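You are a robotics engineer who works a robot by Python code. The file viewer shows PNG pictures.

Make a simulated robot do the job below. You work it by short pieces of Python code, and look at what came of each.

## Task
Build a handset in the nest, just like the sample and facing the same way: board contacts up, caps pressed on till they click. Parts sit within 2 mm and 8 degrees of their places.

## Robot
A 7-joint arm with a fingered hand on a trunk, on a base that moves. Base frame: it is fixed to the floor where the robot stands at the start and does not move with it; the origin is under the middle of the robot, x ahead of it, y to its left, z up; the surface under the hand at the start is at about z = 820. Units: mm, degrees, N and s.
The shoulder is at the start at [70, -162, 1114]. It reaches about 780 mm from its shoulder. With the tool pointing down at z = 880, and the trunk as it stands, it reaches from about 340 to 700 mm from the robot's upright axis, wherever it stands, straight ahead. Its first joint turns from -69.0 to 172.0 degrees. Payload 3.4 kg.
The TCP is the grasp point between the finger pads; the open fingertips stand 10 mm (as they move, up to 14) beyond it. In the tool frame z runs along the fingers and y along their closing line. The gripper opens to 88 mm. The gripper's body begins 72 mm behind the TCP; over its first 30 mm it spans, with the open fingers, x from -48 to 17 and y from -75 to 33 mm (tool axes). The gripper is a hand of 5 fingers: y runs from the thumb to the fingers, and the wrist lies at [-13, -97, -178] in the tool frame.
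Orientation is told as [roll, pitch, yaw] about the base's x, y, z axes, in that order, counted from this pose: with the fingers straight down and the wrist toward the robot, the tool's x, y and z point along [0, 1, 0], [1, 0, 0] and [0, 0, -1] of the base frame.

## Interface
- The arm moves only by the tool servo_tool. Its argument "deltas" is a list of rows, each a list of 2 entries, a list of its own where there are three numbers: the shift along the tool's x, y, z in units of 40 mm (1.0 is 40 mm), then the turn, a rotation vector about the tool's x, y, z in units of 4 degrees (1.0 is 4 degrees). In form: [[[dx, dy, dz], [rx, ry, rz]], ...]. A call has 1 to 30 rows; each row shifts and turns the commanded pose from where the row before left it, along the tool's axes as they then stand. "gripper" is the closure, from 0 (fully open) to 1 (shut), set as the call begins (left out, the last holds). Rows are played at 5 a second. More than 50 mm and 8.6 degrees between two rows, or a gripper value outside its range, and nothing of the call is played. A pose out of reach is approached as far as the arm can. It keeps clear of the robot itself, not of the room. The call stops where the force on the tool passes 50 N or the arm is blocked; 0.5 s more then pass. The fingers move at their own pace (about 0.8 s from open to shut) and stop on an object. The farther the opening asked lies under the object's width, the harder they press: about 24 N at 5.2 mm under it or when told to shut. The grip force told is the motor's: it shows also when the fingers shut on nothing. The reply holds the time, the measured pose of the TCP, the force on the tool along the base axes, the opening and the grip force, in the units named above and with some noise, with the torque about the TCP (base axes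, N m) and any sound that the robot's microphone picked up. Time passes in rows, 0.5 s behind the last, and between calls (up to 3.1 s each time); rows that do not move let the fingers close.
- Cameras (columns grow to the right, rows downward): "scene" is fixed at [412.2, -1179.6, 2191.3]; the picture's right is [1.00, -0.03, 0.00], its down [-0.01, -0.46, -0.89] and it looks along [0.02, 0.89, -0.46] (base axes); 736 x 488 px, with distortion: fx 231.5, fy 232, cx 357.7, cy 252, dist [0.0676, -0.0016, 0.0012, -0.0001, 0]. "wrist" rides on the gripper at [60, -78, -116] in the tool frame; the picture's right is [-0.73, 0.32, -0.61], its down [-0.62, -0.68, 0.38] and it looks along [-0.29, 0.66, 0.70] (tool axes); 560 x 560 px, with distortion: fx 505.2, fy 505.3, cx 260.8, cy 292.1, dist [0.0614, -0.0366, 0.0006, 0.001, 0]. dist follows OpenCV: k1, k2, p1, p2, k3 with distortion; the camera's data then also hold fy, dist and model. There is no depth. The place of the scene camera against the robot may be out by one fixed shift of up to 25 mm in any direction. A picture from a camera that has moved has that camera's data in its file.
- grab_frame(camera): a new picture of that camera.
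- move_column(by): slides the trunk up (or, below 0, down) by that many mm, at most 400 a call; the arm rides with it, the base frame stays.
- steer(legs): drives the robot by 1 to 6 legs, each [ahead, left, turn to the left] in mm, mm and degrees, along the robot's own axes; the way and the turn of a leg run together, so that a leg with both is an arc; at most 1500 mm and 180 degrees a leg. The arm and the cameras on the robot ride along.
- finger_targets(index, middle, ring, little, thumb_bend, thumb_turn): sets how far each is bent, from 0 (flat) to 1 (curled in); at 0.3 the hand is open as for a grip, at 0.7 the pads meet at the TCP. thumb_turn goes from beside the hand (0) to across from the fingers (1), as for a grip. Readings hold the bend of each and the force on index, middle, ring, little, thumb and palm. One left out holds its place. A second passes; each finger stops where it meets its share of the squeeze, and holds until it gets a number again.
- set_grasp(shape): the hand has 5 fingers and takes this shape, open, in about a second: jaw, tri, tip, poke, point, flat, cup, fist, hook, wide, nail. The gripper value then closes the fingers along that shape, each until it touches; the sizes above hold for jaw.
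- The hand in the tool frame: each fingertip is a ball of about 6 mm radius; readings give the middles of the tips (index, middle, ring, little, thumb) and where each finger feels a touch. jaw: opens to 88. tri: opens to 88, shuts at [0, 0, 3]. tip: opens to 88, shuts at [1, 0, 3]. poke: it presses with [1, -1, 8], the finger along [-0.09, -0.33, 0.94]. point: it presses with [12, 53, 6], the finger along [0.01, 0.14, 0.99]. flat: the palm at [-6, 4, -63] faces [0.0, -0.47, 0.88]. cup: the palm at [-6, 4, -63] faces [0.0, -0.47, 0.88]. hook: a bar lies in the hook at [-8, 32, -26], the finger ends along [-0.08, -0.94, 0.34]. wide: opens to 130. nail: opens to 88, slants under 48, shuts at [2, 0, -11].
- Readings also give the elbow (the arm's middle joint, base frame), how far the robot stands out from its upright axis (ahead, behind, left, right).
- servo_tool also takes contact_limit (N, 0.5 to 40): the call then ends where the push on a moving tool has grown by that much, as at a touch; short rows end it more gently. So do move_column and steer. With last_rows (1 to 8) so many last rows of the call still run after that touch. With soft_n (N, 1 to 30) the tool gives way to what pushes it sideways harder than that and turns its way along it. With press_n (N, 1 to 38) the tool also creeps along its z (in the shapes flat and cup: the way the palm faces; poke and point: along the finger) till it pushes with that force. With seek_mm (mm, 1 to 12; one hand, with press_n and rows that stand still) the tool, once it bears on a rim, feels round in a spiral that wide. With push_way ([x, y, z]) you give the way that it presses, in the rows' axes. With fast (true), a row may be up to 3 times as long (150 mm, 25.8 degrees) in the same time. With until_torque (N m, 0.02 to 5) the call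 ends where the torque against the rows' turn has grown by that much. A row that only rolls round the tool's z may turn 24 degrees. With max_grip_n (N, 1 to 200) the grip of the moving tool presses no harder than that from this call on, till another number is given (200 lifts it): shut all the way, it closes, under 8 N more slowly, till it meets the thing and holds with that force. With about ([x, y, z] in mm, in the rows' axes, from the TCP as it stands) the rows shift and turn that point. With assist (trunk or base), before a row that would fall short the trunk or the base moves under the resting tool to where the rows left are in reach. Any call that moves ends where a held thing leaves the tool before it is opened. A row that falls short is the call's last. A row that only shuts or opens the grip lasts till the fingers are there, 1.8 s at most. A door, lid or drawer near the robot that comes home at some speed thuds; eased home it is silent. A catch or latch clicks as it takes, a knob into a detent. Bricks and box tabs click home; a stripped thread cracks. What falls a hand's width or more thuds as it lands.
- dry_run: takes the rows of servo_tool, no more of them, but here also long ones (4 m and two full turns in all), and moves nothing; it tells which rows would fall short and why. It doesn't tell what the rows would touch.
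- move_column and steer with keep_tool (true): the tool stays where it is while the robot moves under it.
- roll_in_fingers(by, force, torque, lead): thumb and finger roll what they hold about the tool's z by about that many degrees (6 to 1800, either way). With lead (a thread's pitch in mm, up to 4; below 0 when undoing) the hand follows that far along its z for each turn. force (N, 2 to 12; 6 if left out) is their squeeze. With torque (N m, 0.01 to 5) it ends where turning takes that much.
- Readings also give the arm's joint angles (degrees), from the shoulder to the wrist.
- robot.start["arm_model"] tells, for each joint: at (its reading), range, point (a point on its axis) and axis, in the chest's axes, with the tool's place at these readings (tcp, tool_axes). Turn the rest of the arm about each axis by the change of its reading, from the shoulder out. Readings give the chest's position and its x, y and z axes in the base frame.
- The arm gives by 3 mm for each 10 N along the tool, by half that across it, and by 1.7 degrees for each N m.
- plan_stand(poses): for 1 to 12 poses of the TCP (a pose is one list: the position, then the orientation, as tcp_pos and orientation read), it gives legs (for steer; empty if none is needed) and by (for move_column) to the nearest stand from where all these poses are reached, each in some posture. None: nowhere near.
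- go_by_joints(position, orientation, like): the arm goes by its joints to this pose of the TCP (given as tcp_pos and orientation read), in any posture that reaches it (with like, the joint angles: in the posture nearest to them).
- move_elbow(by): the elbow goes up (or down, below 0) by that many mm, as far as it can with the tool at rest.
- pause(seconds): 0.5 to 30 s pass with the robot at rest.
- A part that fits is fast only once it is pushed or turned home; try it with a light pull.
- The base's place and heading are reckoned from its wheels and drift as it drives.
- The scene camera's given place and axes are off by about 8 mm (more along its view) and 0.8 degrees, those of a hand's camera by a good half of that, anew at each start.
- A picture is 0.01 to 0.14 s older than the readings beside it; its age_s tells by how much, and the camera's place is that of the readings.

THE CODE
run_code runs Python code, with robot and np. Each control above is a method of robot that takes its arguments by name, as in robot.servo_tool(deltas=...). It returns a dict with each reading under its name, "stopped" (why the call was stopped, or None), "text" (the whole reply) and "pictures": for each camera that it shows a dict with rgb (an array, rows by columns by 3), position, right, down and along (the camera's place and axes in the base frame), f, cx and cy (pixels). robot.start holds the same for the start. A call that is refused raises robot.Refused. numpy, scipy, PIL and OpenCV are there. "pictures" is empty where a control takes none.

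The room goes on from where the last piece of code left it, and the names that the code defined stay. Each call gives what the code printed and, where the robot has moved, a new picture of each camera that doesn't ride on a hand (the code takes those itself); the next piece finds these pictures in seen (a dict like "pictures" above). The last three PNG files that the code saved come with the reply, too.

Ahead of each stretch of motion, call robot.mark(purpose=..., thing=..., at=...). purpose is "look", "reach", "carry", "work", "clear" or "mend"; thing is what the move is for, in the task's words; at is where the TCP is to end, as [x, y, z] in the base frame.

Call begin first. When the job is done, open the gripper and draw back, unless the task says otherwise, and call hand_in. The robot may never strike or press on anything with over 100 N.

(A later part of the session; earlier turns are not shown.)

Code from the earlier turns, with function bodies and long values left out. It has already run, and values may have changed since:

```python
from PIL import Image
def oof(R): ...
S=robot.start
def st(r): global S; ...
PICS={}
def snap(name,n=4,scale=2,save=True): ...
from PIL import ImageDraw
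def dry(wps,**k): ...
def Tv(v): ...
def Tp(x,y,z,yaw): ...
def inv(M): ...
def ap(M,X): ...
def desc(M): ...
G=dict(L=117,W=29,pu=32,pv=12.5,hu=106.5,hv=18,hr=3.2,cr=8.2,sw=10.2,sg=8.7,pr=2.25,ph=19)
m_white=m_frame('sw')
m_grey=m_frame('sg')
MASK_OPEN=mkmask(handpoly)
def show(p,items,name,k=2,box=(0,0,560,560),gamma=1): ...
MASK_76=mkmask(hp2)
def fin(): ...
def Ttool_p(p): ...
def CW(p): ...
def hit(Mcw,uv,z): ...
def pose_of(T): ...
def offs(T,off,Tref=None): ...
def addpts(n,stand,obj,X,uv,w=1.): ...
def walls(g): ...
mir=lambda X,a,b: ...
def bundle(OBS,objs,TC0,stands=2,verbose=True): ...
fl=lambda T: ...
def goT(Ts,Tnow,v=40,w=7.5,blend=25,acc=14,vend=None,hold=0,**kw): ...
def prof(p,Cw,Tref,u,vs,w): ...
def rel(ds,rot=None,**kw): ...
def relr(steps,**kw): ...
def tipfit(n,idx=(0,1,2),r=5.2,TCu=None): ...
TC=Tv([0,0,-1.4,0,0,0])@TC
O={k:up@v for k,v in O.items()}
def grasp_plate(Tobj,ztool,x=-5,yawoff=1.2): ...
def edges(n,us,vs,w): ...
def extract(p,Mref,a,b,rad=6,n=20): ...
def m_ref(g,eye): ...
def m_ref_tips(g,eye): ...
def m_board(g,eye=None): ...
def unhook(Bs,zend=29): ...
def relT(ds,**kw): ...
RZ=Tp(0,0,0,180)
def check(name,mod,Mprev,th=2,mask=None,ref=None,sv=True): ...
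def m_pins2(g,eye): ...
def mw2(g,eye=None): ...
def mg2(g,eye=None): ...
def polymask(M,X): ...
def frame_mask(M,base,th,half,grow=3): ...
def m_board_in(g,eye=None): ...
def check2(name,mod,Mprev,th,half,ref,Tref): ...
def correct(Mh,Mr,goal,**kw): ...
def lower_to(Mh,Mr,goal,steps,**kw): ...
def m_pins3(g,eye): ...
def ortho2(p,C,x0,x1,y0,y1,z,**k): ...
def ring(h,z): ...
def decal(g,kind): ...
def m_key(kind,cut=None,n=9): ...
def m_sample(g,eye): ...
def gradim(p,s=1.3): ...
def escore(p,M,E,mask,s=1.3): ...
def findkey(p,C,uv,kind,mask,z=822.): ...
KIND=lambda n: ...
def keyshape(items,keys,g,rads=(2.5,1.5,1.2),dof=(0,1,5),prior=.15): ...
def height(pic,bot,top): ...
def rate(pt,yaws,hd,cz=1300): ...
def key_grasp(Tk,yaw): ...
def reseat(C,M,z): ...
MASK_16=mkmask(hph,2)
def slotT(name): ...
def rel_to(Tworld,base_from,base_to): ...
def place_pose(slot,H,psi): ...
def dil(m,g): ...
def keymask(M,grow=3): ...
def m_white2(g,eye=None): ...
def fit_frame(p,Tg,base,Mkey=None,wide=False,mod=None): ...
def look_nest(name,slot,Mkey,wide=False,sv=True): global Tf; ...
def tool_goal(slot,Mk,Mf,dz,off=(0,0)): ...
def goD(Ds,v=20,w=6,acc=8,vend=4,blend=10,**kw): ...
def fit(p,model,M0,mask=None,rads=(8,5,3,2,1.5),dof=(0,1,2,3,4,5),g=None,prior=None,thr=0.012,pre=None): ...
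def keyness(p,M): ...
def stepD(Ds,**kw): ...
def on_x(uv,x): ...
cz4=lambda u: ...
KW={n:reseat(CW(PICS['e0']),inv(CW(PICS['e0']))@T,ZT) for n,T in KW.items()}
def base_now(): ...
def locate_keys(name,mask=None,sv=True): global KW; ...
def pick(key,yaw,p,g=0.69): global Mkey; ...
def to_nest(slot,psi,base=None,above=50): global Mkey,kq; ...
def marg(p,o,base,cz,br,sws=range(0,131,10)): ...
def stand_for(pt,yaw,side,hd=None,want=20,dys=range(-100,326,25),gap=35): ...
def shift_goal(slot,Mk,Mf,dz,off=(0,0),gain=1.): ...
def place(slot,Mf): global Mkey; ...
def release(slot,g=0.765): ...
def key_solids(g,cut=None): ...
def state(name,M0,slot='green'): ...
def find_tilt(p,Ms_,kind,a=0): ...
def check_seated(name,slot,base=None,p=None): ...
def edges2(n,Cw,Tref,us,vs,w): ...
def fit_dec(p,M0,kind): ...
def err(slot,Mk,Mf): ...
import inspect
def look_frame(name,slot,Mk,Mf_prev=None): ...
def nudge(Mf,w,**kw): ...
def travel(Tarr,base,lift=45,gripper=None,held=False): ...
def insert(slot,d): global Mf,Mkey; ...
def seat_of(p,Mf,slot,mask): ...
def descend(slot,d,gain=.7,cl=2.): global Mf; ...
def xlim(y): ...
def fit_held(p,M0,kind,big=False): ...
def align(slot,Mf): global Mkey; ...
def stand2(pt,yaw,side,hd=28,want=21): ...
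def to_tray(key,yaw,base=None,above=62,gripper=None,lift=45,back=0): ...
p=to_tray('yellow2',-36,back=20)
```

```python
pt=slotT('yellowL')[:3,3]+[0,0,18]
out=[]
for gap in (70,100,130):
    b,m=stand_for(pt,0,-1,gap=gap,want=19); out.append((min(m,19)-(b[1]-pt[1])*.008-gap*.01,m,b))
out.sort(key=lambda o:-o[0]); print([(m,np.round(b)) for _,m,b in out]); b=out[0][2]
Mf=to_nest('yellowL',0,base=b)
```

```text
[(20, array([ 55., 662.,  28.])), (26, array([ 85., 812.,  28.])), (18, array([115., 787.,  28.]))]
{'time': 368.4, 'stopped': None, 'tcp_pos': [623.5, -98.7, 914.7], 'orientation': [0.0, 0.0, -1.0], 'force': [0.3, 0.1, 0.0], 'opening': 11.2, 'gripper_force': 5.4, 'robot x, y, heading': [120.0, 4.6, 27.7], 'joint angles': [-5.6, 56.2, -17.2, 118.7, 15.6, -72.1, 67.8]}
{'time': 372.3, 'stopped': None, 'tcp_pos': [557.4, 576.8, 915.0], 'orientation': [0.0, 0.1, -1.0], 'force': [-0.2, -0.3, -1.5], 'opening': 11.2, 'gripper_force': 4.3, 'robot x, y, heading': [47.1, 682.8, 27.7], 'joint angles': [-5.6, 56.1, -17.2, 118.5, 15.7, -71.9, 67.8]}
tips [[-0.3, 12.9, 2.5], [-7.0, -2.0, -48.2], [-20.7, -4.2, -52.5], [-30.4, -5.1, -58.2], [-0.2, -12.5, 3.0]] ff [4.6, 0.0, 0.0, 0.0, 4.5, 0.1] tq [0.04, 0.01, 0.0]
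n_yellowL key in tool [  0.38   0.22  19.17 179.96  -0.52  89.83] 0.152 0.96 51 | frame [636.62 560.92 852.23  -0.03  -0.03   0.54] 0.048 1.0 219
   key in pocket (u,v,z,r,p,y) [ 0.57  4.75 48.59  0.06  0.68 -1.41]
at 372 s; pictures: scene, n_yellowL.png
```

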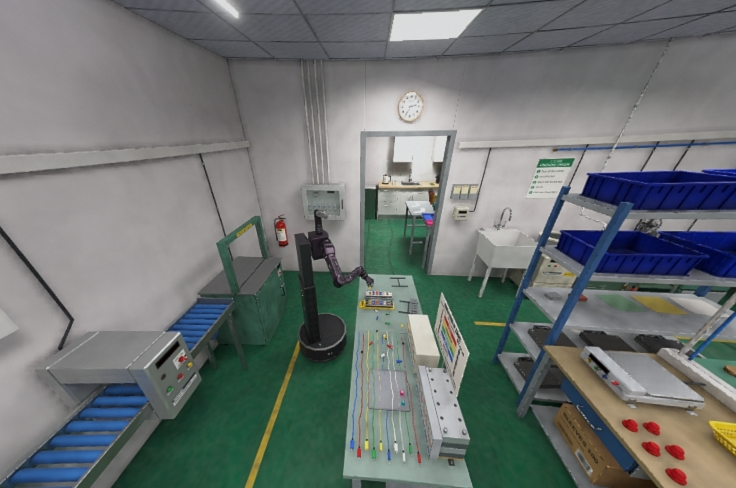

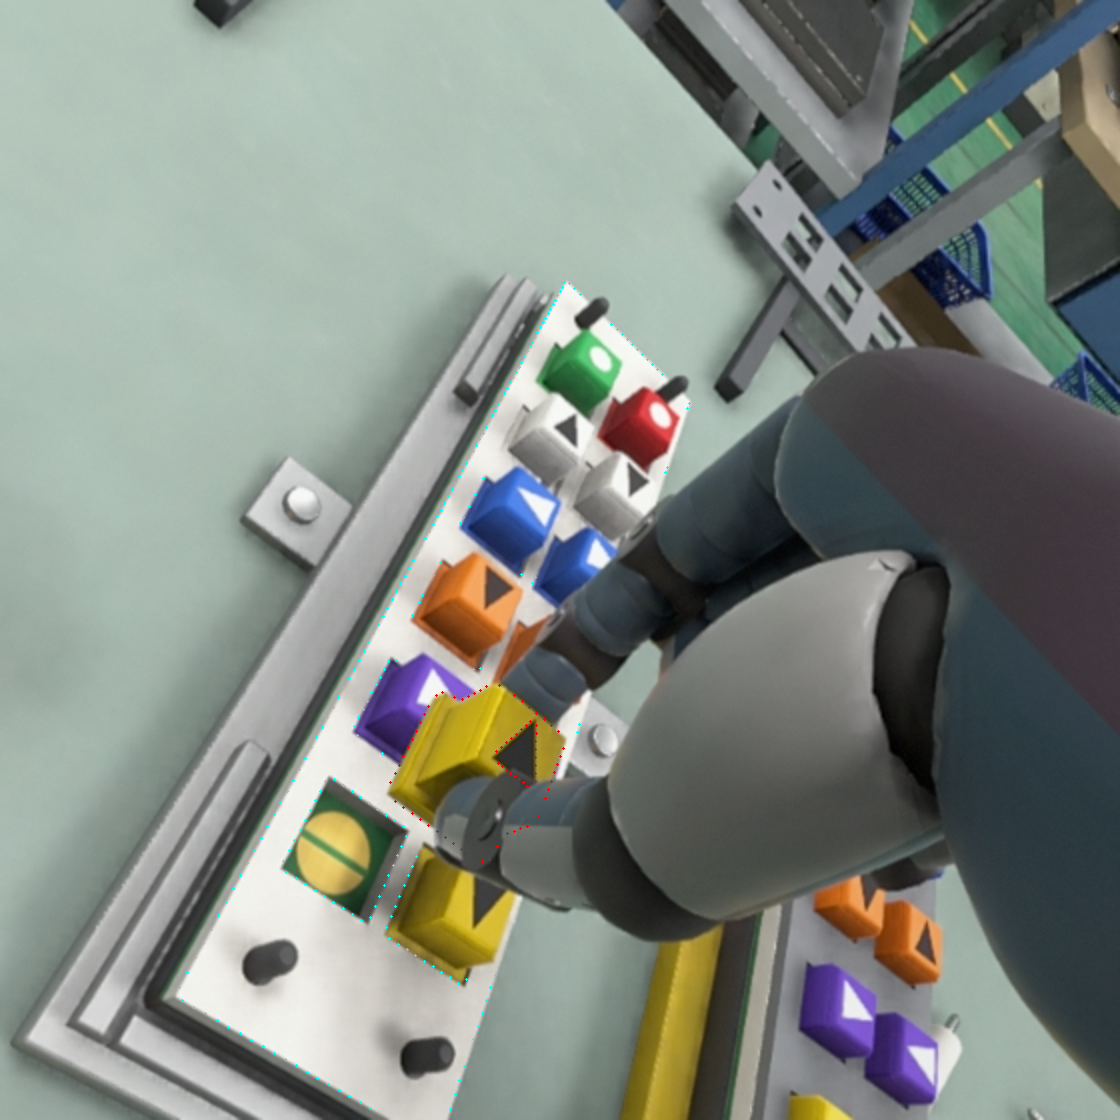

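```python
Mf,d=align('yellowL',Mf)
d=descend('yellowL',d,gain=.65)
if d[2]<1.6 and not S['stopped']: release('yellowL')
```

```text
{'time': 373.6, 'stopped': None, 'tcp_pos': [556.4, 573.2, 874.2], 'orientation': [0.1, -0.6, 0.2], 'force': [-0.2, 0.4, -0.8], 'opening': 11.2, 'gripper_force': 5.4, 'robot x, y, heading': [47.2, 682.7, 27.7], 'joint angles': [-7.5, 53.0, -19.0, 112.4, 10.8, -64.5, 67.0]}
p_yellowL key in tool [  0.29   0.22  19.27 179.79  -0.75  89.66] 0.158 0.9 50 | frame [636.66 561.06 852.15  -0.04  -0.08   0.52] 0.057 1.0 171
   key in pocket (u,v,z,r,p,y) [ 0.02  0.8   9.53 -0.13  0.24  0.04]
   foot [0.02 0.81 9.53] with the earlier fit [0.02 0.9  9.62]
{'time': 375.5, 'stopped': None, 'tcp_pos': [557.5, 571.3, 867.2], 'orientation': [0.0, -0.6, 0.2], 'force': [-0.4, 0.0, 0.0], 'opening': 10.1, 'gripper_force': 5.2, 'robot x, y, heading': [47.1, 682.8, 27.7], 'joint angles': [-7.4, 52.3, -19.4, 110.6, 10.2, -63.1, 66.8]}
tips [[0.8, 9.7, 2.7], [-7.0, -2.0, -48.2], [-20.7, -4.2, -52.5], [-30.4, -5.1, -58.2], [-0.1, -9.1, 1.9]] ff [0.0, 0.1, 0.0, 0.0, 0.0, 0.0] tq [-0.01, -0.01, 0.0]
i_yellowL frame [637.51 560.87 852.89  -0.02  -0.09   0.55] 0.055 1.0 153 foot [ 0.92 -0.7   1.19]
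  key in tool [  0.29   0.22  19.27 179.79  -0.75  89.66] -> [  0.6    0.13  19.27 179.79  -0.75  89.74] foot [ 0.83 -0.39  1.19]
{'time': 377.1, 'stopped': None, 'tcp_pos': [557.6, 571.4, 867.3], 'orientation': [0.0, -0.6, 0.2], 'force': [0.3, 0.7, 0.0], 'opening': 20.4, 'gripper_force': 0.0, 'robot x, y, heading': [47.1, 682.8, 27.7], 'joint angles': [-7.5, 52.3, -19.4, 110.6, 10.2, -63.1, 66.8]}
tips [[0.0, 16.3, 3.1], [-6.7, -2.8, -41.2], [-20.9, -5.7, -46.8], [-31.5, -7.2, -51.6], [-0.3, -16.2, 2.2]] ff [0.0, 0.0, 0.0, 0.1, 0.1, 0.1] tq [0.02, 0.02, -0.02]
yellowL SEATED [ 0.31  0.53  0.79  1.46 -0.52 -0.24] 0.111 0.93 42 frame [637.66 560.92 852.88  -0.04  -0.09   0.55] 0.067
at 377 s; pictures: scene, i_yellowL.png, r_yellowL.png
```

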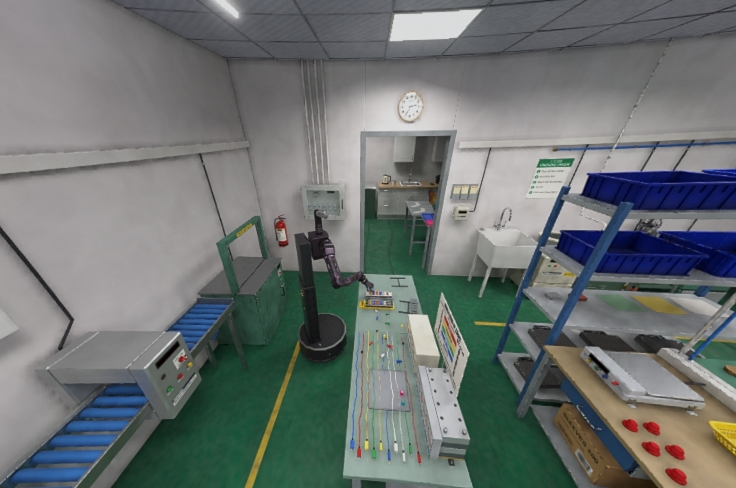

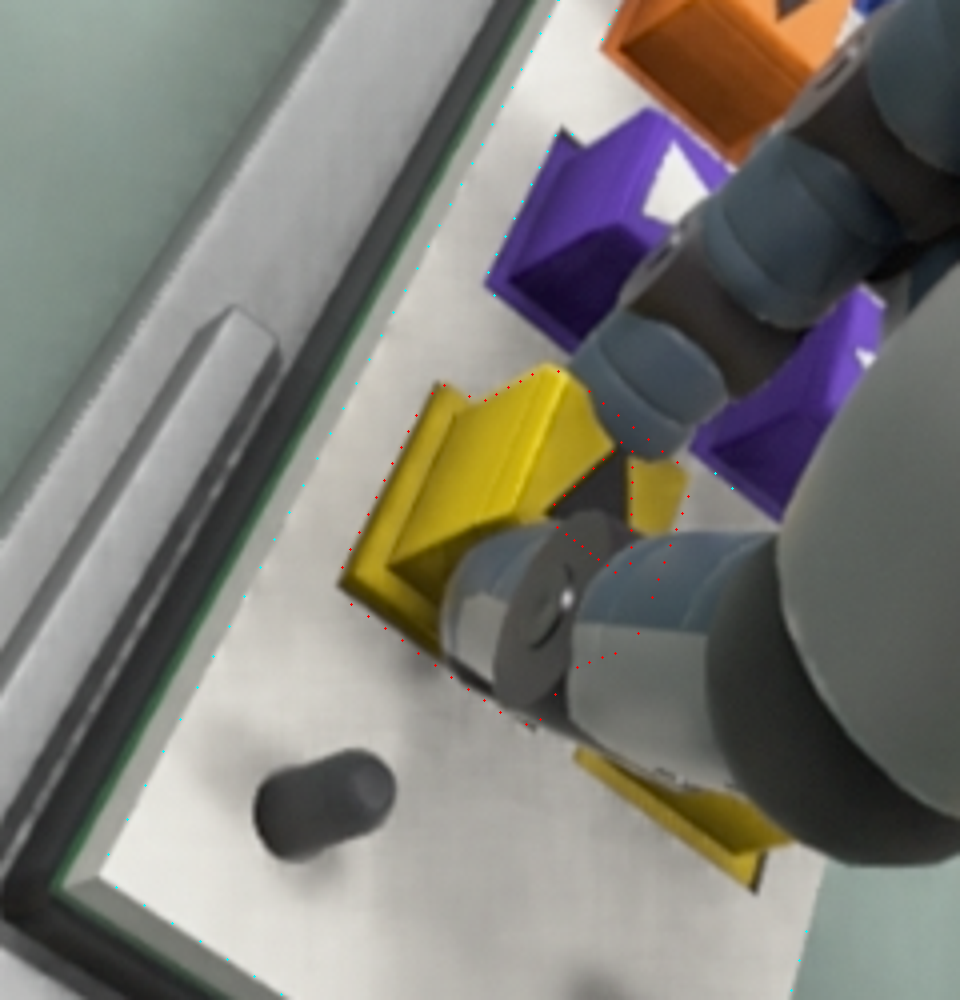

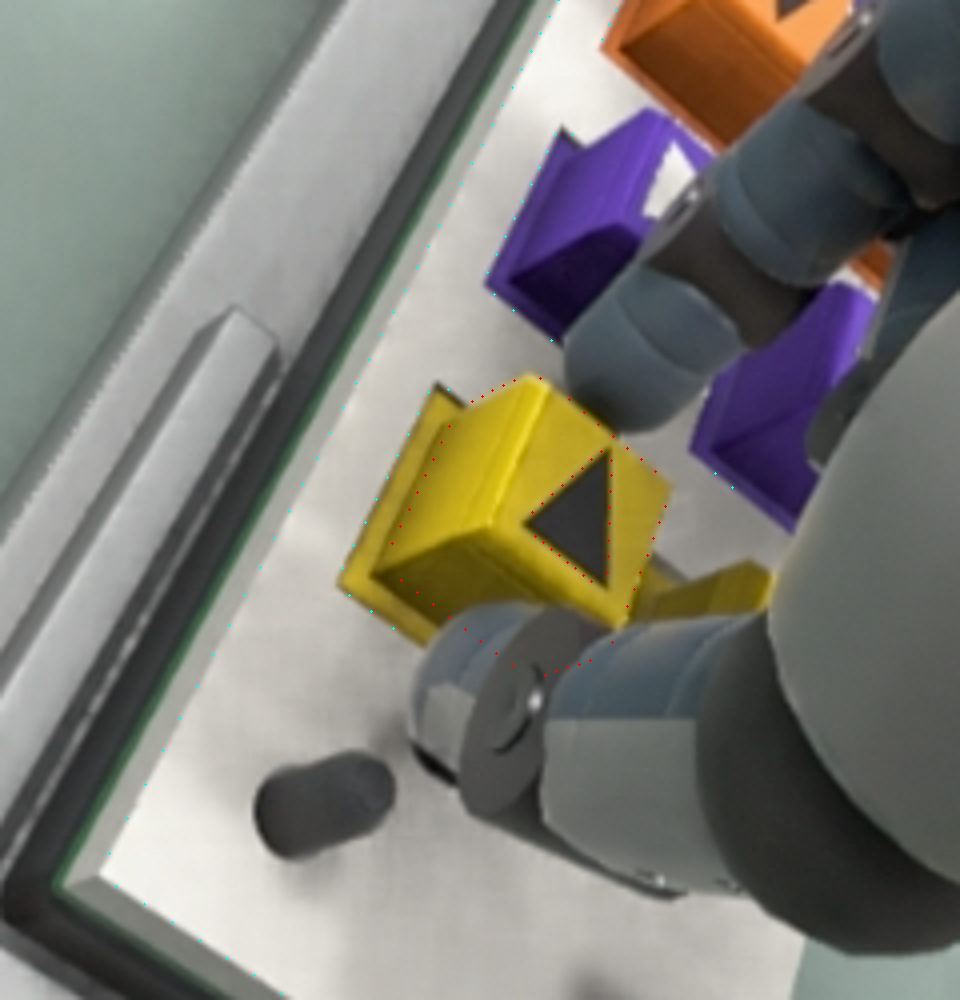

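```python
print(G); print({k:desc(v) for k,v in O.items()}); print(RZ)
```

```text
{'L': 118, 'W': 29, 'pu': 32, 'pv': 12.5, 'hu': 107, 'hv': 18, 'hr': 3.2, 'cr': np.float64(8.13558538169761), 'sw': 10.5, 'sg': 9.0, 'pr': np.float64(2.850223701196848), 'ph': np.float64(18.916413076625652), 'sr': np.float64(3.3328501436575695), 'st': np.float64(13.687494601245529), 'nL': 130, 'nW': 41.5, 'wh': 6, 'wi': 32, 'wo': 37, 'w0': 66.9, 'w1': 126.3, 'ei': 121.7, 'eo': 126.5, 'ev': 29.3, 'lu': 11.5, 'lv': 63.5, 'lz': -1, 'bW': np.float64(28.812897043691674), 'bL': np.float64(117.99800117641853), 'ch': np.float64(0.4422422467787854), 'bhr': np.float64(3.5420961595216602), 'tw': 6.0, 'tg': 4.0, 'wW': 29.0, 'gW': 29.0, 'kf': 10.0, 'kft': 5.35, 'kb': 8.0, 'khb': 17.7, 'kt': 6.85, 'kh': 20.0, 'ka': np.float64(6.269491696791923), 'kc': np.float64(-5.240141266331387), 'kw': 4.57, 'kr': 3.97, 'kd': 0.2, 'kf0': 9.9, 'kz0': 1.6}
{'board': array([830.59, 745.01, 831.6 ,   0.  ,   0.  ,  88.12]), 'shell': array([920.51, 742.08, 844.09,   0.  ,   0.  ,  88.12]), 'white': array([844.58, 376.47, 836.09,   0.  ,   0.  ,  76.38]), 'grey': array([932.7 , 355.28, 833.88,   0.  ,   0.  ,  76.28]), 'nest': array([650.15, 527.94, 829.36,   0.  ,   0.  ,  -4.63])}
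[[-1. -0.  0.  0.]
 [ 0. -1.  0.  0.]
 [ 0.  0.  1.  0.]
 [ 0.  0.  0.  1.]]
at 377 s; pictures: none, as the robot has not moved
```

```python
print(list(PICS))
Dn=inv(O['nest'])@O['grey']; res=[]
for nm in ['n_purpleR','n_yellowL','n_orangeR','n_blueR']:
    p=PICS[nm]; C=CW(p); 
    # frame pose in that picture
    guess={'n_purpleR':(638.74,547.86,852,0),'n_yellowL':(636.62,560.92,852.2,.54),'n_orangeR':(638.78,541.11,851.5,-.78),'n_blueR':(643.12,538.73,851.4,-1.61)}[nm]
    Tfp=Tp(*guess); Tg0=Tfp@Tp(0,0,O['nest'][2,3]-851.6,0)@Dn
    M,inf=fit(p,m_grey,inv(C)@Tg0,MASK_16,dof=(0,1,5),rads=(6,4,2.5,1.5),prior=[3,3,1,1,1,.7]); r=inv(Tfp)@fl(C@M); res.append(r); print(nm,desc(inv(Tfp)@Tg0),desc(r),inf['mad'],inf['inl'],inf['n'])
    if nm=='n_purpleR': show(p,[(M,m_grey)],'dbg',k=5,box=(280,20,480,200))
```

```text
['start', 'a1', 'a2', 'a3', 'a4', 'a5', 'a6', 'a7', 'b1', 'b2', 'b3', 'b4', 'b5', 'c0', 'c1', 'c2', 'c3', 'c4', 'c5', 'c6', 'c7', 'c8', 'c9', 'c10', 'c11', 'c12', 'c13', 'd0', 'd1', 'd2', 'd3', 'd4', 'd5', 'd6', 'e0', 'k0', 'k1', 'k2', 'k3', 'k4', 'k5', 'k6', 'k7', 't_green', 'g_green', 'h_green', 'n_green', 'p_green', 'q_green', 'r_green', 'r2', 'r3', 'r4', 't_white2', 'g_white2', 'h_white2', 'n_whiteR', 'p_whiteR', 'r_whiteR', 't_white1', 'g_white1', 'h_white1', 'n_whiteL', 'p_whiteL', 't_blue1', 'g_blue1', 'h_blue1', 'n_blueL', 'p_blueL', 'i_blueL', 'r_blueL', 't_blue2', 'g_blue2', 'h_blue2', 'n_blueR', 'p_blueR', 'i_blueR', 'r_blueR', 't_orange1', 'g_orange1', 'h_orange1', 'n_orangeL', 'p_orangeL', 'i_orangeL', 'r_orangeL', 't_orange2', 'g_orange2', 'h_orange2', 'n_orangeR', 'p_orangeR', 'i_orangeR', 'r_orangeR', 't_purple1', 'g_purple1', 'h_purple1', 'n_purpleL', 'p_purpleL', 'i_purpleL', 'r_purpleL', 't_purple2', 'g_purple2', 'h_purple2', 'n_purpleR',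 'p_purpleR', 'i_purpleR', 'r_purpleR', 't_yellow1', 'g_yellow1', 'h_yellow1', 'n_yellowR', 'p_yellowR', 'i_yellowR', 'r_yellowR', 't_yellow2', 'g_yellow2', 'h_yellow2', 'n_yellowL', 'p_yellowL', 'i_yellowL', 'r_yellowL']
n_purpleR [ 295.57 -149.27  -17.72    0.      0.     80.91] [ 295.98 -149.81  -17.72    0.      0.     81.23] 0.102 0.98 290
n_yellowL [ 295.57 -149.27  -17.72    0.      0.     80.91] [ 296.69 -149.16  -17.72    0.      0.     81.28] 0.093 1.0 219
n_orangeR [ 295.57 -149.27  -17.72    0.      0.     80.91] [ 296.5  -148.9   -17.72    0.      0.     81.05] 0.117 0.97 134
n_blueR [ 295.57 -149.27  -17.72    0.      0.     80.91] [ 296.67 -148.86  -17.72    0.      0.     81.15] 0.099 0.98 125
at 377 s; pictures: dbg.png
```

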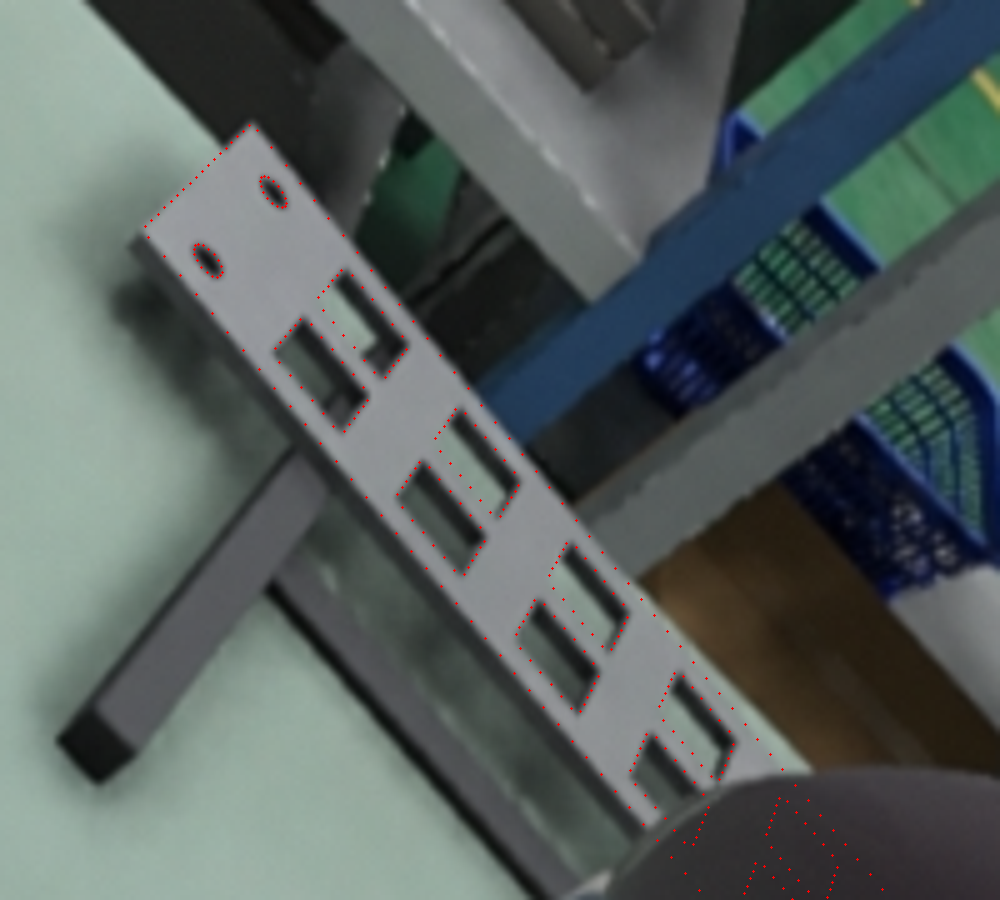

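```python
names=['a1','a2','a3','a4','a5','a6','d0','d1','d2']
W=Image.new('RGB',(560*3,560*3))
for i,n in enumerate(names):
    I=Image.fromarray(PICS[n]['rgb']); ImageDraw.Draw(I).text((5,5),n,fill=(255,0,0)); W.paste(I,(i%3*560,i//3*560))
W.save('dbg.png')
for n in ['d0','d1','d2','d3','d4','d5','d6']:
    s=PICS[n]['S']; print(n,s['time'],s['tcp_pos'],s['orientation'],s['robot x, y, heading'],s['chest position'],s['joint angles'],s['opening'],s['gripper_force'],s['shape'])
```

```text
d0 62.0 [842.2, 380.4, 862.5] [0.4, 0.1, -13.7] [182.3, 722.8, 28.4] [183.0, 719.5, 1105.3] [69.2, 89.8, -82.5, 76.9, 69.6, -46.0, 40.5] 74.4 0.0 tri
d1 63.1 [848.4, 380.5, 835.3] [0.0, 0.1, -13.7] [182.3, 722.8, 28.4] [183.0, 720.2, 1113.8] [65.7, 86.8, -85.1, 72.8, 69.2, -40.2, 42.2] 74.4 0.1 tri
d2 64.4 [848.3, 380.5, 835.5] [0.0, 0.1, -13.7] [182.3, 722.8, 28.4] [182.9, 720.1, 1113.8] [65.7, 86.8, -85.1, 72.9, 69.1, -40.2, 42.2] 54.6 8.7 tri
d3 69.1 [647.4, 528.4, 876.3] [0.1, 0.5, 85.6] [182.3, 722.8, 28.4] [182.9, 719.3, 1113.7] [75.5, 104.0, -90.5, 108.5, 123.2, -56.4, -67.5] 53.5 8.8 tri
d4 69.8 [647.9, 528.8, 871.5] [-0.6, -0.1, 86.9] [182.3, 722.8, 28.4] [183.0, 719.3, 1113.7] [75.5, 103.7, -91.6, 107.8, 124.3, -55.7, -70.4] 53.5 9.1 tri
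d5 71.3 [647.5, 528.0, 859.4] [0.0, 0.0, 86.3] [182.3, 722.8, 28.4] [182.8, 719.4, 1113.7] [74.7, 103.0, -93.3, 107.1, 124.8, -53.7, -71.3] 53.5 9.3 tri
d6 74.2 [647.0, 527.9, 849.0] [0.0, -0.2, 86.3] [182.3, 722.8, 28.4] [182.9, 719.4, 1113.7] [74.0, 102.6, -94.8, 106.8, 125.2, -52.0, -72.8] 72.9 0.0 tri
at 377 s; pictures: dbg.png
```

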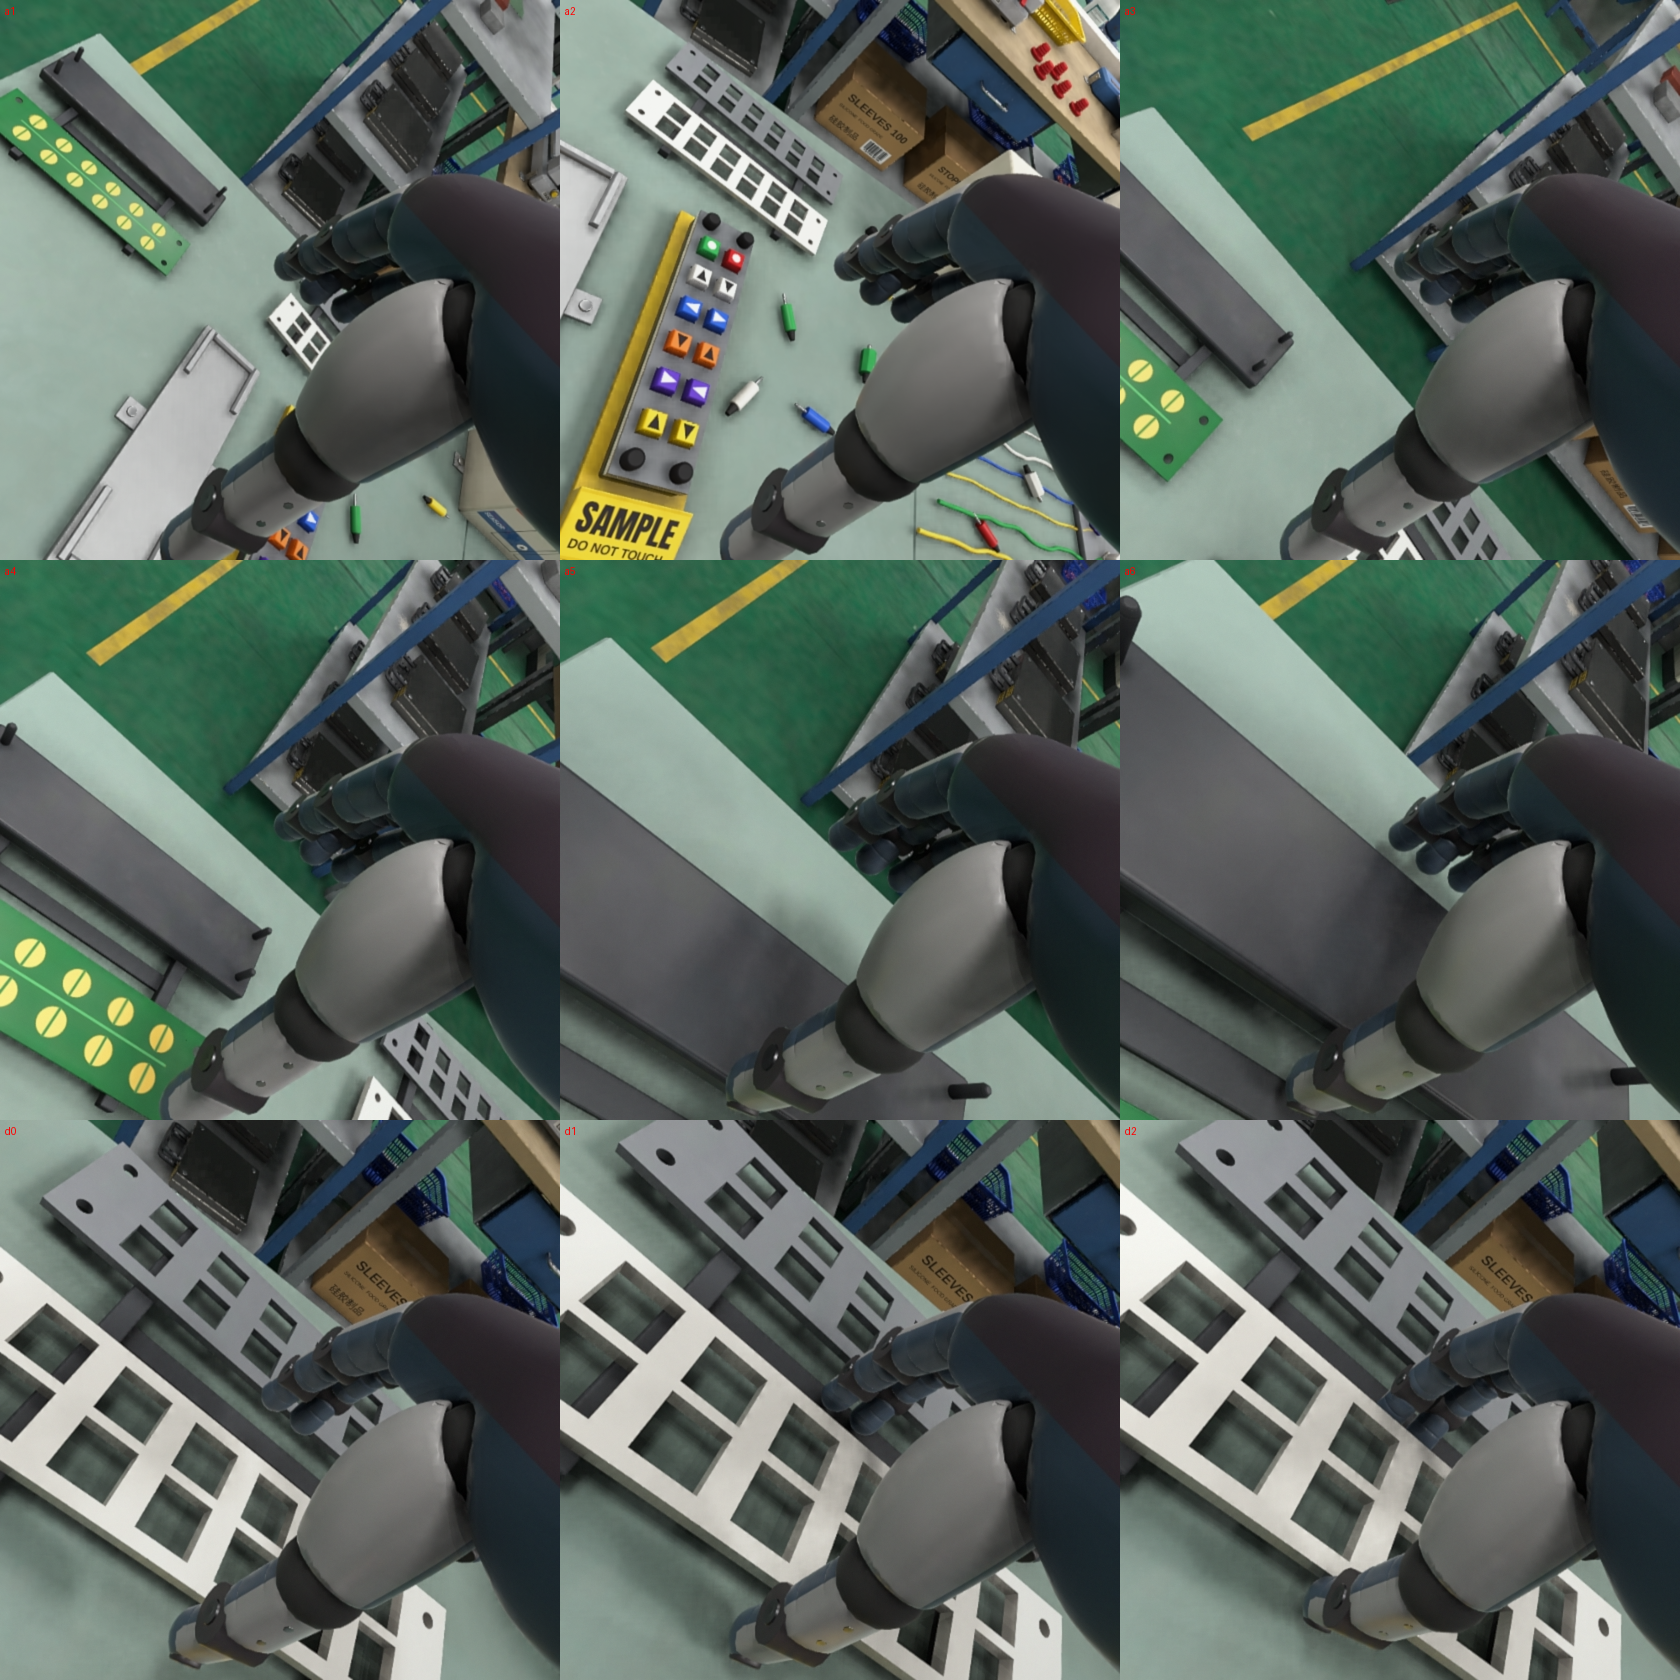

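```python
Dg=Tp(296.4,-149.2,-17.72,81.2); Tf=Tp(637.0,561.0,852.2,0.54); Tgc=Tf@Dg; print(desc(Tgc))
Tpick=grasp_plate(Tgc@RZ,0.7,-4,0); print(pose_of(Tpick))
if abs(oof(Tpick[:3,:3])[2])>90: Tpick=grasp_plate(Tgc,0.7,-4,0); print(pose_of(Tpick))
pp,po=pose_of(Tpick); pl=Tf[:3,3]+[0,0,5]
out=[]
for hd in (28,40):
  for cz in (1060,1110,1160,1210):
    for by in range(450,751,50):
        b=[xlim(by)-25,by,hd]
        ms=[marg(pp,po,b,cz,-1,range(30,121,10)),marg(pp+[0,0,50],po,b,cz,-1,range(30,121,10)),marg(pl,[0,0,90.5],b,cz,-1,range(30,121,10)),marg(pl+[0,0,45],[0,0,90.5],b,cz,-1,range(30,121,10))]
        out.append((min(m[0] for m in ms),hd,cz,np.round(b),[(round(m[0]),m[1]) for m in ms]))
out.sort(key=lambda o:-o[0])
for o in out[:14]: print(o)
```

```text
[934.79 414.6  834.48   0.     0.    81.74]
(array([934.21833069, 410.64158392, 835.18      ]), array([  0.  ,   0.  , 171.74]))
(array([935.36765346, 418.55859455, 835.18      ]), array([-0.  ,  0.  , -8.26]))
(np.float64(27.419048953785932), 40, 1110, array([158., 450.,  40.]), [(33, 70), (30, 70), (29, 80), (27, 80)])
(np.float64(27.0804322375361), 40, 1160, array([158., 500.,  40.]), [(28, 60), (34, 70), (30, 80), (27, 80)])
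(np.float64(26.547241941088366), 40, 1160, array([158., 450.,  40.]), [(27, 60), (33, 70), (33, 90), (29, 80)])
(np.float64(26.28461088264679), 28, 1060, array([158., 500.,  28.]), [(26, 70), (28, 70), (31, 80), (31, 80)])
(np.float64(25.824370452814208), 40, 1110, array([157., 600.,  40.]), [(28, 70), (32, 80), (28, 70), (26, 60)])
(np.float64(25.63143640176878), 40, 1060, array([157., 600.,  40.]), [(32, 80), (28, 80), (26, 60), (26, 70)])
(np.float64(25.05454035054059), 40, 1110, array([158., 500.,  40.]), [(34, 70), (28, 70), (27, 80), (25, 90)])
(np.float64(24.64802669326552), 40, 1060, array([156., 650.,  40.]), [(25, 70), (26, 80), (29, 70), (28, 70)])
(np.float64(24.51776358191242), 40, 1110, array([157., 550.,  40.]), [(33, 70), (30, 80), (26, 80), (25, 70)])
(np.float64(24.323618703235027), 40, 1060, array([157., 550.,  40.]), [(30, 80), (26, 80), (24, 70), (24, 60)])
(np.float64(24.05498080265717), 40, 1060, array([158., 450.,  40.]), [(30, 70), (24, 70), (27, 80), (26, 90)])
(np.float64(23.249461735735167), 28, 1060, array([157., 550.,  28.]), [(26, 70), (28, 70), (30, 80), (23, 90)])
(np.float64(23.11510303326253), 28, 1060, array([158., 450.,  28.]), [(23, 60), (25, 70), (35, 80), (34, 80)])
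(np.float64(23.05380692885376), 40, 1060, array([158., 500.,  40.]), [(28, 70), (23, 80), (25, 90), (25, 90)])
at 377 s; pictures: none, as the robot has not moved
```

```python
b=[158,490,38]
for cz in (1130,1155): print(cz,[(round(m[0]),m[1]) for m in [marg(pp,po,b,cz,-1,range(30,121,10)),marg(pp+[0,0,50],po,b,cz,-1,range(30,121,10)),marg(pl,[0,0,90.5],b,cz,-1,range(30,121,10)),marg(pl+[0,0,45],[0,0,90.5],b,cz,-1,range(30,121,10))]])
robot.mark(purpose='reach',thing='grey cover',at=pp.tolist())
travel(Tp(-60,0,75,0)@Tpick,b)
print(S['chest position'],S['elbow'])
```

```text
1130 [(31, 70), (33, 70), (29, 80), (27, 80)]
1155 [(27, 60), (34, 70), (31, 80), (28, 80)]
{'time': 379.6, 'stopped': None, 'tcp_pos': [739.8, 484.9, 908.2], 'orientation': [-0.2, 0.1, -18.2], 'force': [-0.8, -0.5, -1.2], 'opening': 20.4, 'gripper_force': 0.0, 'robot x, y, heading': [47.1, 682.8, 27.7], 'joint angles': [25.7, 48.0, -19.0, 66.9, 23.6, -60.0, 48.8]}
{'time': 381.3, 'stopped': None, 'tcp_pos': [880.4, 422.1, 905.4], 'orientation': [-0.2, 0.1, -7.3], 'force': [-0.5, 0.2, 0.7], 'opening': 20.4, 'gripper_force': 0.1, 'robot x, y, heading': [162.6, 488.0, 38.4], 'joint angles': [25.6, 48.0, -19.0, 67.4, 23.3, -60.3, 49.1]}
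[168.8, 480.5, 1300.4] [550.2, 302.4, 1119.4]
at 381 s; pictures: scene
```

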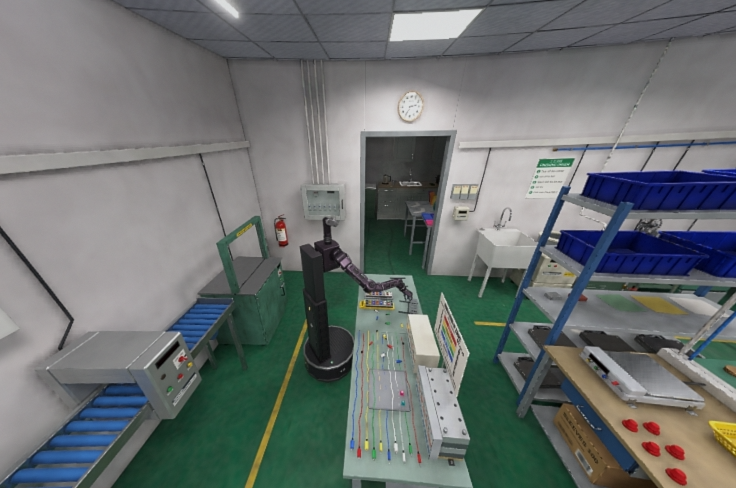

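```python
st(robot.move_column(by=-160,keep_tool=True)); print(S['chest position'],S['elbow'])
st(robot.set_grasp(shape='tri'))
p=snap('v0',n=1,save=False); C=CW(p)
M,inf=fit(p,m_grey,inv(C)@Tgc,MASK_OPEN,dof=(0,1,2,5),rads=(12,8,5,3,2,1.5),prior=[5,5,1,1,1,1.5]); Tg1=fl(C@M); print(desc(C@M),inf['mad'],inf['inl'],inf['n'])
show(p,[(M,m_grey)],'v0')
```

```text
{'time': 384.2, 'stopped': None, 'tcp_pos': [879.1, 423.5, 907.0], 'orientation': [-0.3, 0.0, -7.3], 'force': [-0.4, 0.2, -0.8], 'opening': 20.4, 'gripper_force': 0.0, 'robot x, y, heading': [162.9, 487.7, 38.4], 'joint angles': [36.7, 60.7, -20.7, 83.8, 35.5, -81.3, 48.8]}
[165.4, 483.5, 1141.9] [576.5, 270.8, 1030.9]
{'time': 385.1, 'stopped': None, 'tcp_pos': [878.1, 422.8, 907.3], 'orientation': [-0.3, 0.0, -7.3], 'force': [-0.1, 0.2, -0.1], 'opening': 78.7, 'gripper_force': 0.0, 'robot x, y, heading': [162.9, 487.7, 38.4], 'joint angles': [36.6, 60.6, -20.7, 83.8, 35.5, -81.2, 48.8]}
[935.27 416.02 834.34   0.     0.    81.63] 0.074 0.98 338
at 385 s; pictures: scene, v0.png
```

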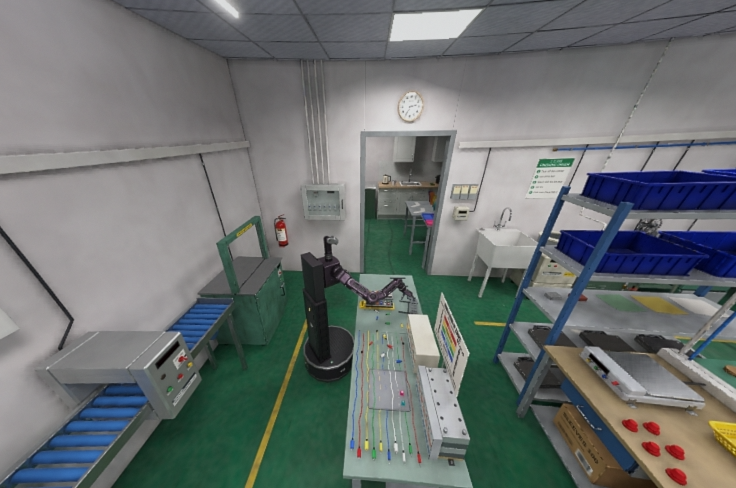

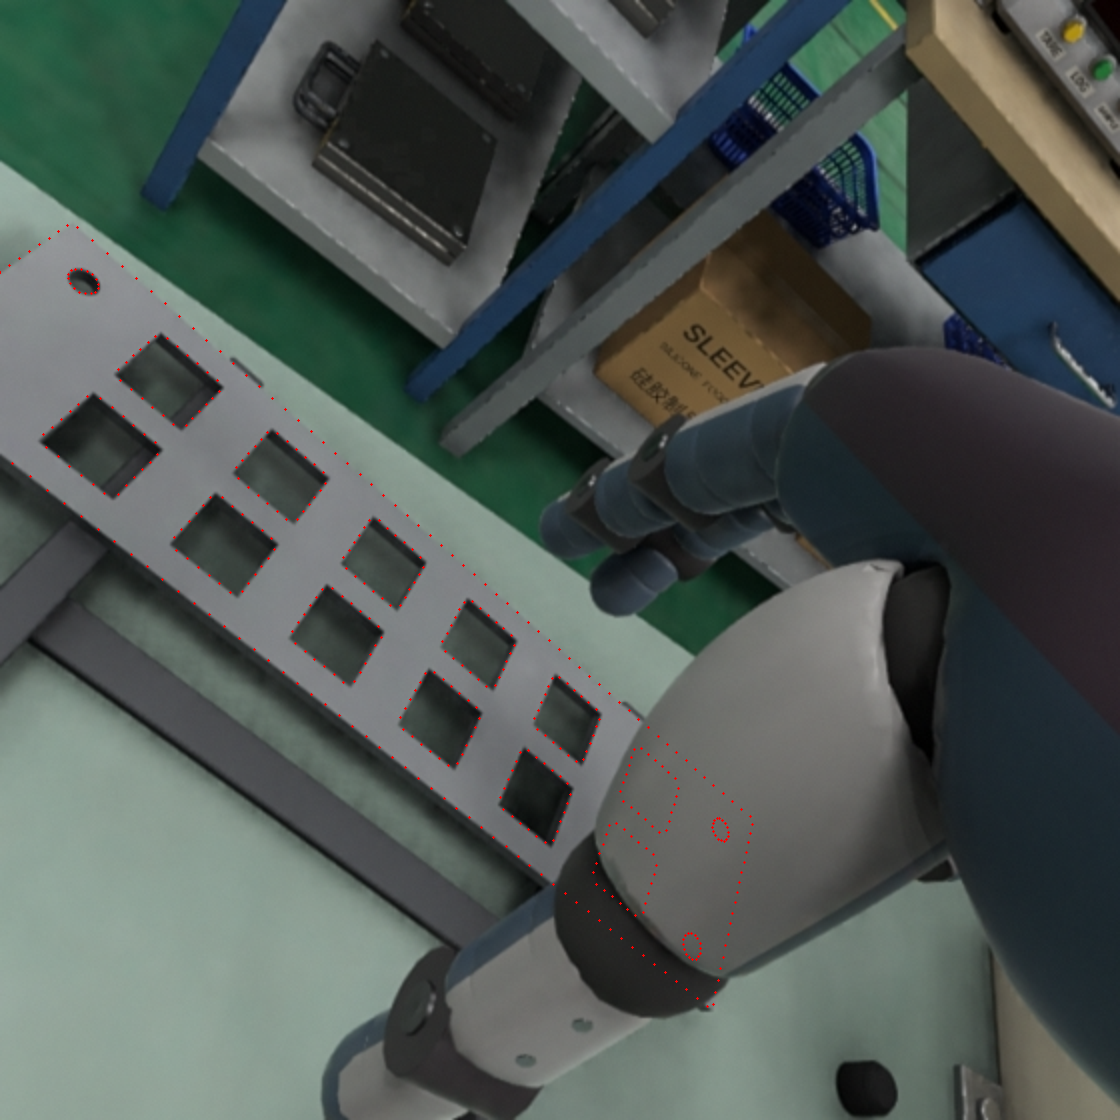

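```python
print('cap4',hit(C,np.array([[867/2,1088/2]]),826.), 'rel frame',ap(inv(Tg1@inv(Dg)),hit(C,np.array([[867/2,1088/2]]),826.)))
Tpick=grasp_plate(Tg1,0.7,-4,0)
print(dry([pose_of(Tp(0,0,35,0)@Tpick),pose_of(Tp(0,0,9,0)@Tpick)],v=30,acc=10,vend=5,blend=20))
goT([Tp(0,0,35,0)@Tpick,Tp(0,0,9,0)@Tpick],Ttool_p(p),v=30,acc=10,vend=5,blend=20,gripper=.17); fin()
p=snap('v1',n=1,save=False); C=CW(p)
M,inf=fit(p,m_grey,inv(C)@Tg1,MASK_76,dof=(0,1,2,5),rads=(10,6,3,2,1.5),prior=[3,3,1,1,1,1]); M,inf=fit(p,m_grey,M,MASK_76,rads=(2,1.5),prior=[2,2,1,.5,.5,1]); print(desc(C@M),'in tool',desc(TC@M),inf['mad'],inf['inl'],inf['n'])
show(p,[(M,m_grey)],'v1')
```

```text
cap4 [[895.38782926 230.72281184 826.        ]] rel frame [[ 255.12891549 -334.19482141  -26.06024242]]
(7, 'every row is in reach\nfingertips at the last pose, as now bent (base frame): [[985.0, 420.0, 842.0], [984.0, 406.0, 841.0], [927.0, 401.0, 890.0], [924.0, 391.0, 896.0], [886.0, 428.0, 842.0]]')
{'time': 389.7, 'stopped': None, 'tcp_pos': [937.2, 422.2, 845.9], 'orientation': [-0.3, -0.2, -8.1], 'force': [-0.7, -0.4, 0.2], 'opening': 73.0, 'gripper_force': 0.2, 'robot x, y, heading': [162.9, 487.7, 38.4], 'joint angles': [48.0, 52.9, -32.8, 56.3, 34.4, -64.0, 41.8]}
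tips [[7.1, 42.1, 3.8], [-7.1, 43.2, 2.8], [-20.4, -6.0, -46.4], [-31.5, -7.2, -51.6], [0.3, -42.8, 3.0]] ff [0.1, 0.1, 0.1, 0.1, 0.0, 0.0] tq [0.03, -0.02, 0.01]
[936.36 417.07 834.58  -0.08   0.21  81.49] in tool [  -4.7     0.1    11.08 -179.96    0.02    0.41] 0.048 1.0 277
at 390 s; pictures: scene, v1.png
```

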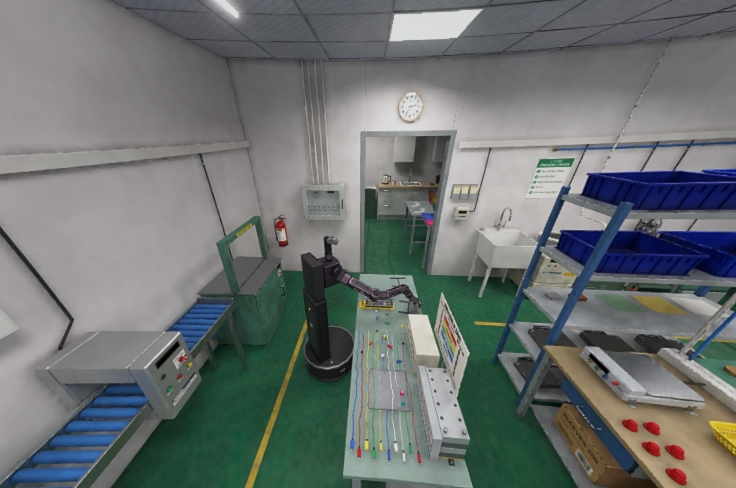

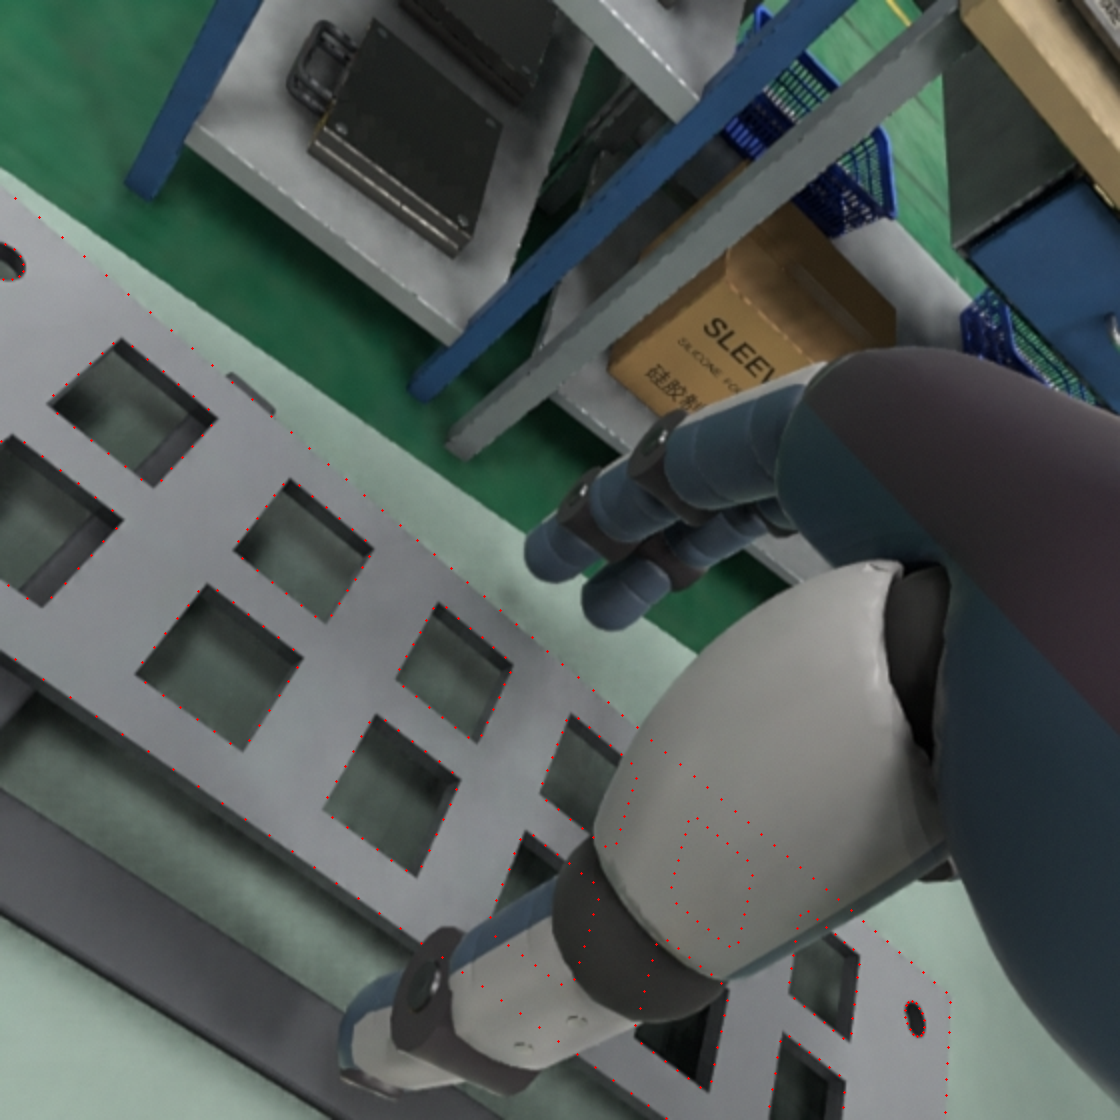

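```python
h=desc(TC@M); relT([[-1.5,0,5.2],[-1.2,0,3.3],[0,0,h[2]-.9-8.5]],contact_limit=4)
p=snap('v2',n=1,save=False); C=CW(p)
M,inf=fit(p,m_grey,inv(TC)@Tp(2.7,0,-(h[2]-.9),0)@TC@M,MASK_76,dof=(0,1,2,5),rads=(10,6,3,2,1.5),prior=[3,3,1,1,1,1]); M,inf=fit(p,m_grey,M,MASK_76,rads=(2,1.5),prior=[2,2,1,.5,.5,1]); print(desc(C@M),'in tool',desc(TC@M),inf['mad'],inf['inl'],inf['n'])
for n in ['d1','d2']:
    q=PICS[n]; Mq,i2=fit(q,m_white,inv(CW(q))@O['white'],MASK_76,rads=(10,6,3,2,1.5)); print(n,desc(TC@Mq),i2['mad'],q['S']['fingertips'],q['S'].get('touch'))
```

```text
{'time': 390.7, 'stopped': None, 'tcp_pos': [936.7, 418.1, 833.5], 'orientation': [-0.3, -0.2, -8.1], 'force': [0.2, -0.6, -0.4], 'opening': 73.0, 'gripper_force': 0.1, 'robot x, y, heading': [162.9, 487.7, 38.4], 'joint angles': [47.1, 52.4, -32.7, 54.9, 34.3, -62.2, 41.6]}
[936.16 416.7  833.41  -0.11   0.16  81.53] in tool [  -1.98   -0.26   -0.52 -179.97    0.04    0.4 ] 0.049 0.99 269
d1 [ -3.84  -1.51  -1.01 179.75  -0.1    0.02] 0.057 [[6.9, 41.7, 3.2], [-7.0, 42.8, 3.8], [-21.0, -5.6, -45.7], [-30.2, -7.5, -52.0], [-0.7, -42.4, 3.4]] None
d2 [ -3.82  -1.07  -0.76 179.8   -0.1    0.01] 0.06 [[6.6, 33.3, 4.1], [-6.5, 32.1, 2.6], [-21.7, -5.6, -48.4], [-30.0, -6.7, -53.0], [0.1, -34.2, 3.1]] [[7.3, 28.1, 4.5], [-7.8, 29.8, 2.8], None, None, [0.4, -30.0, 2.6]]
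at 391 s; pictures: scene
```

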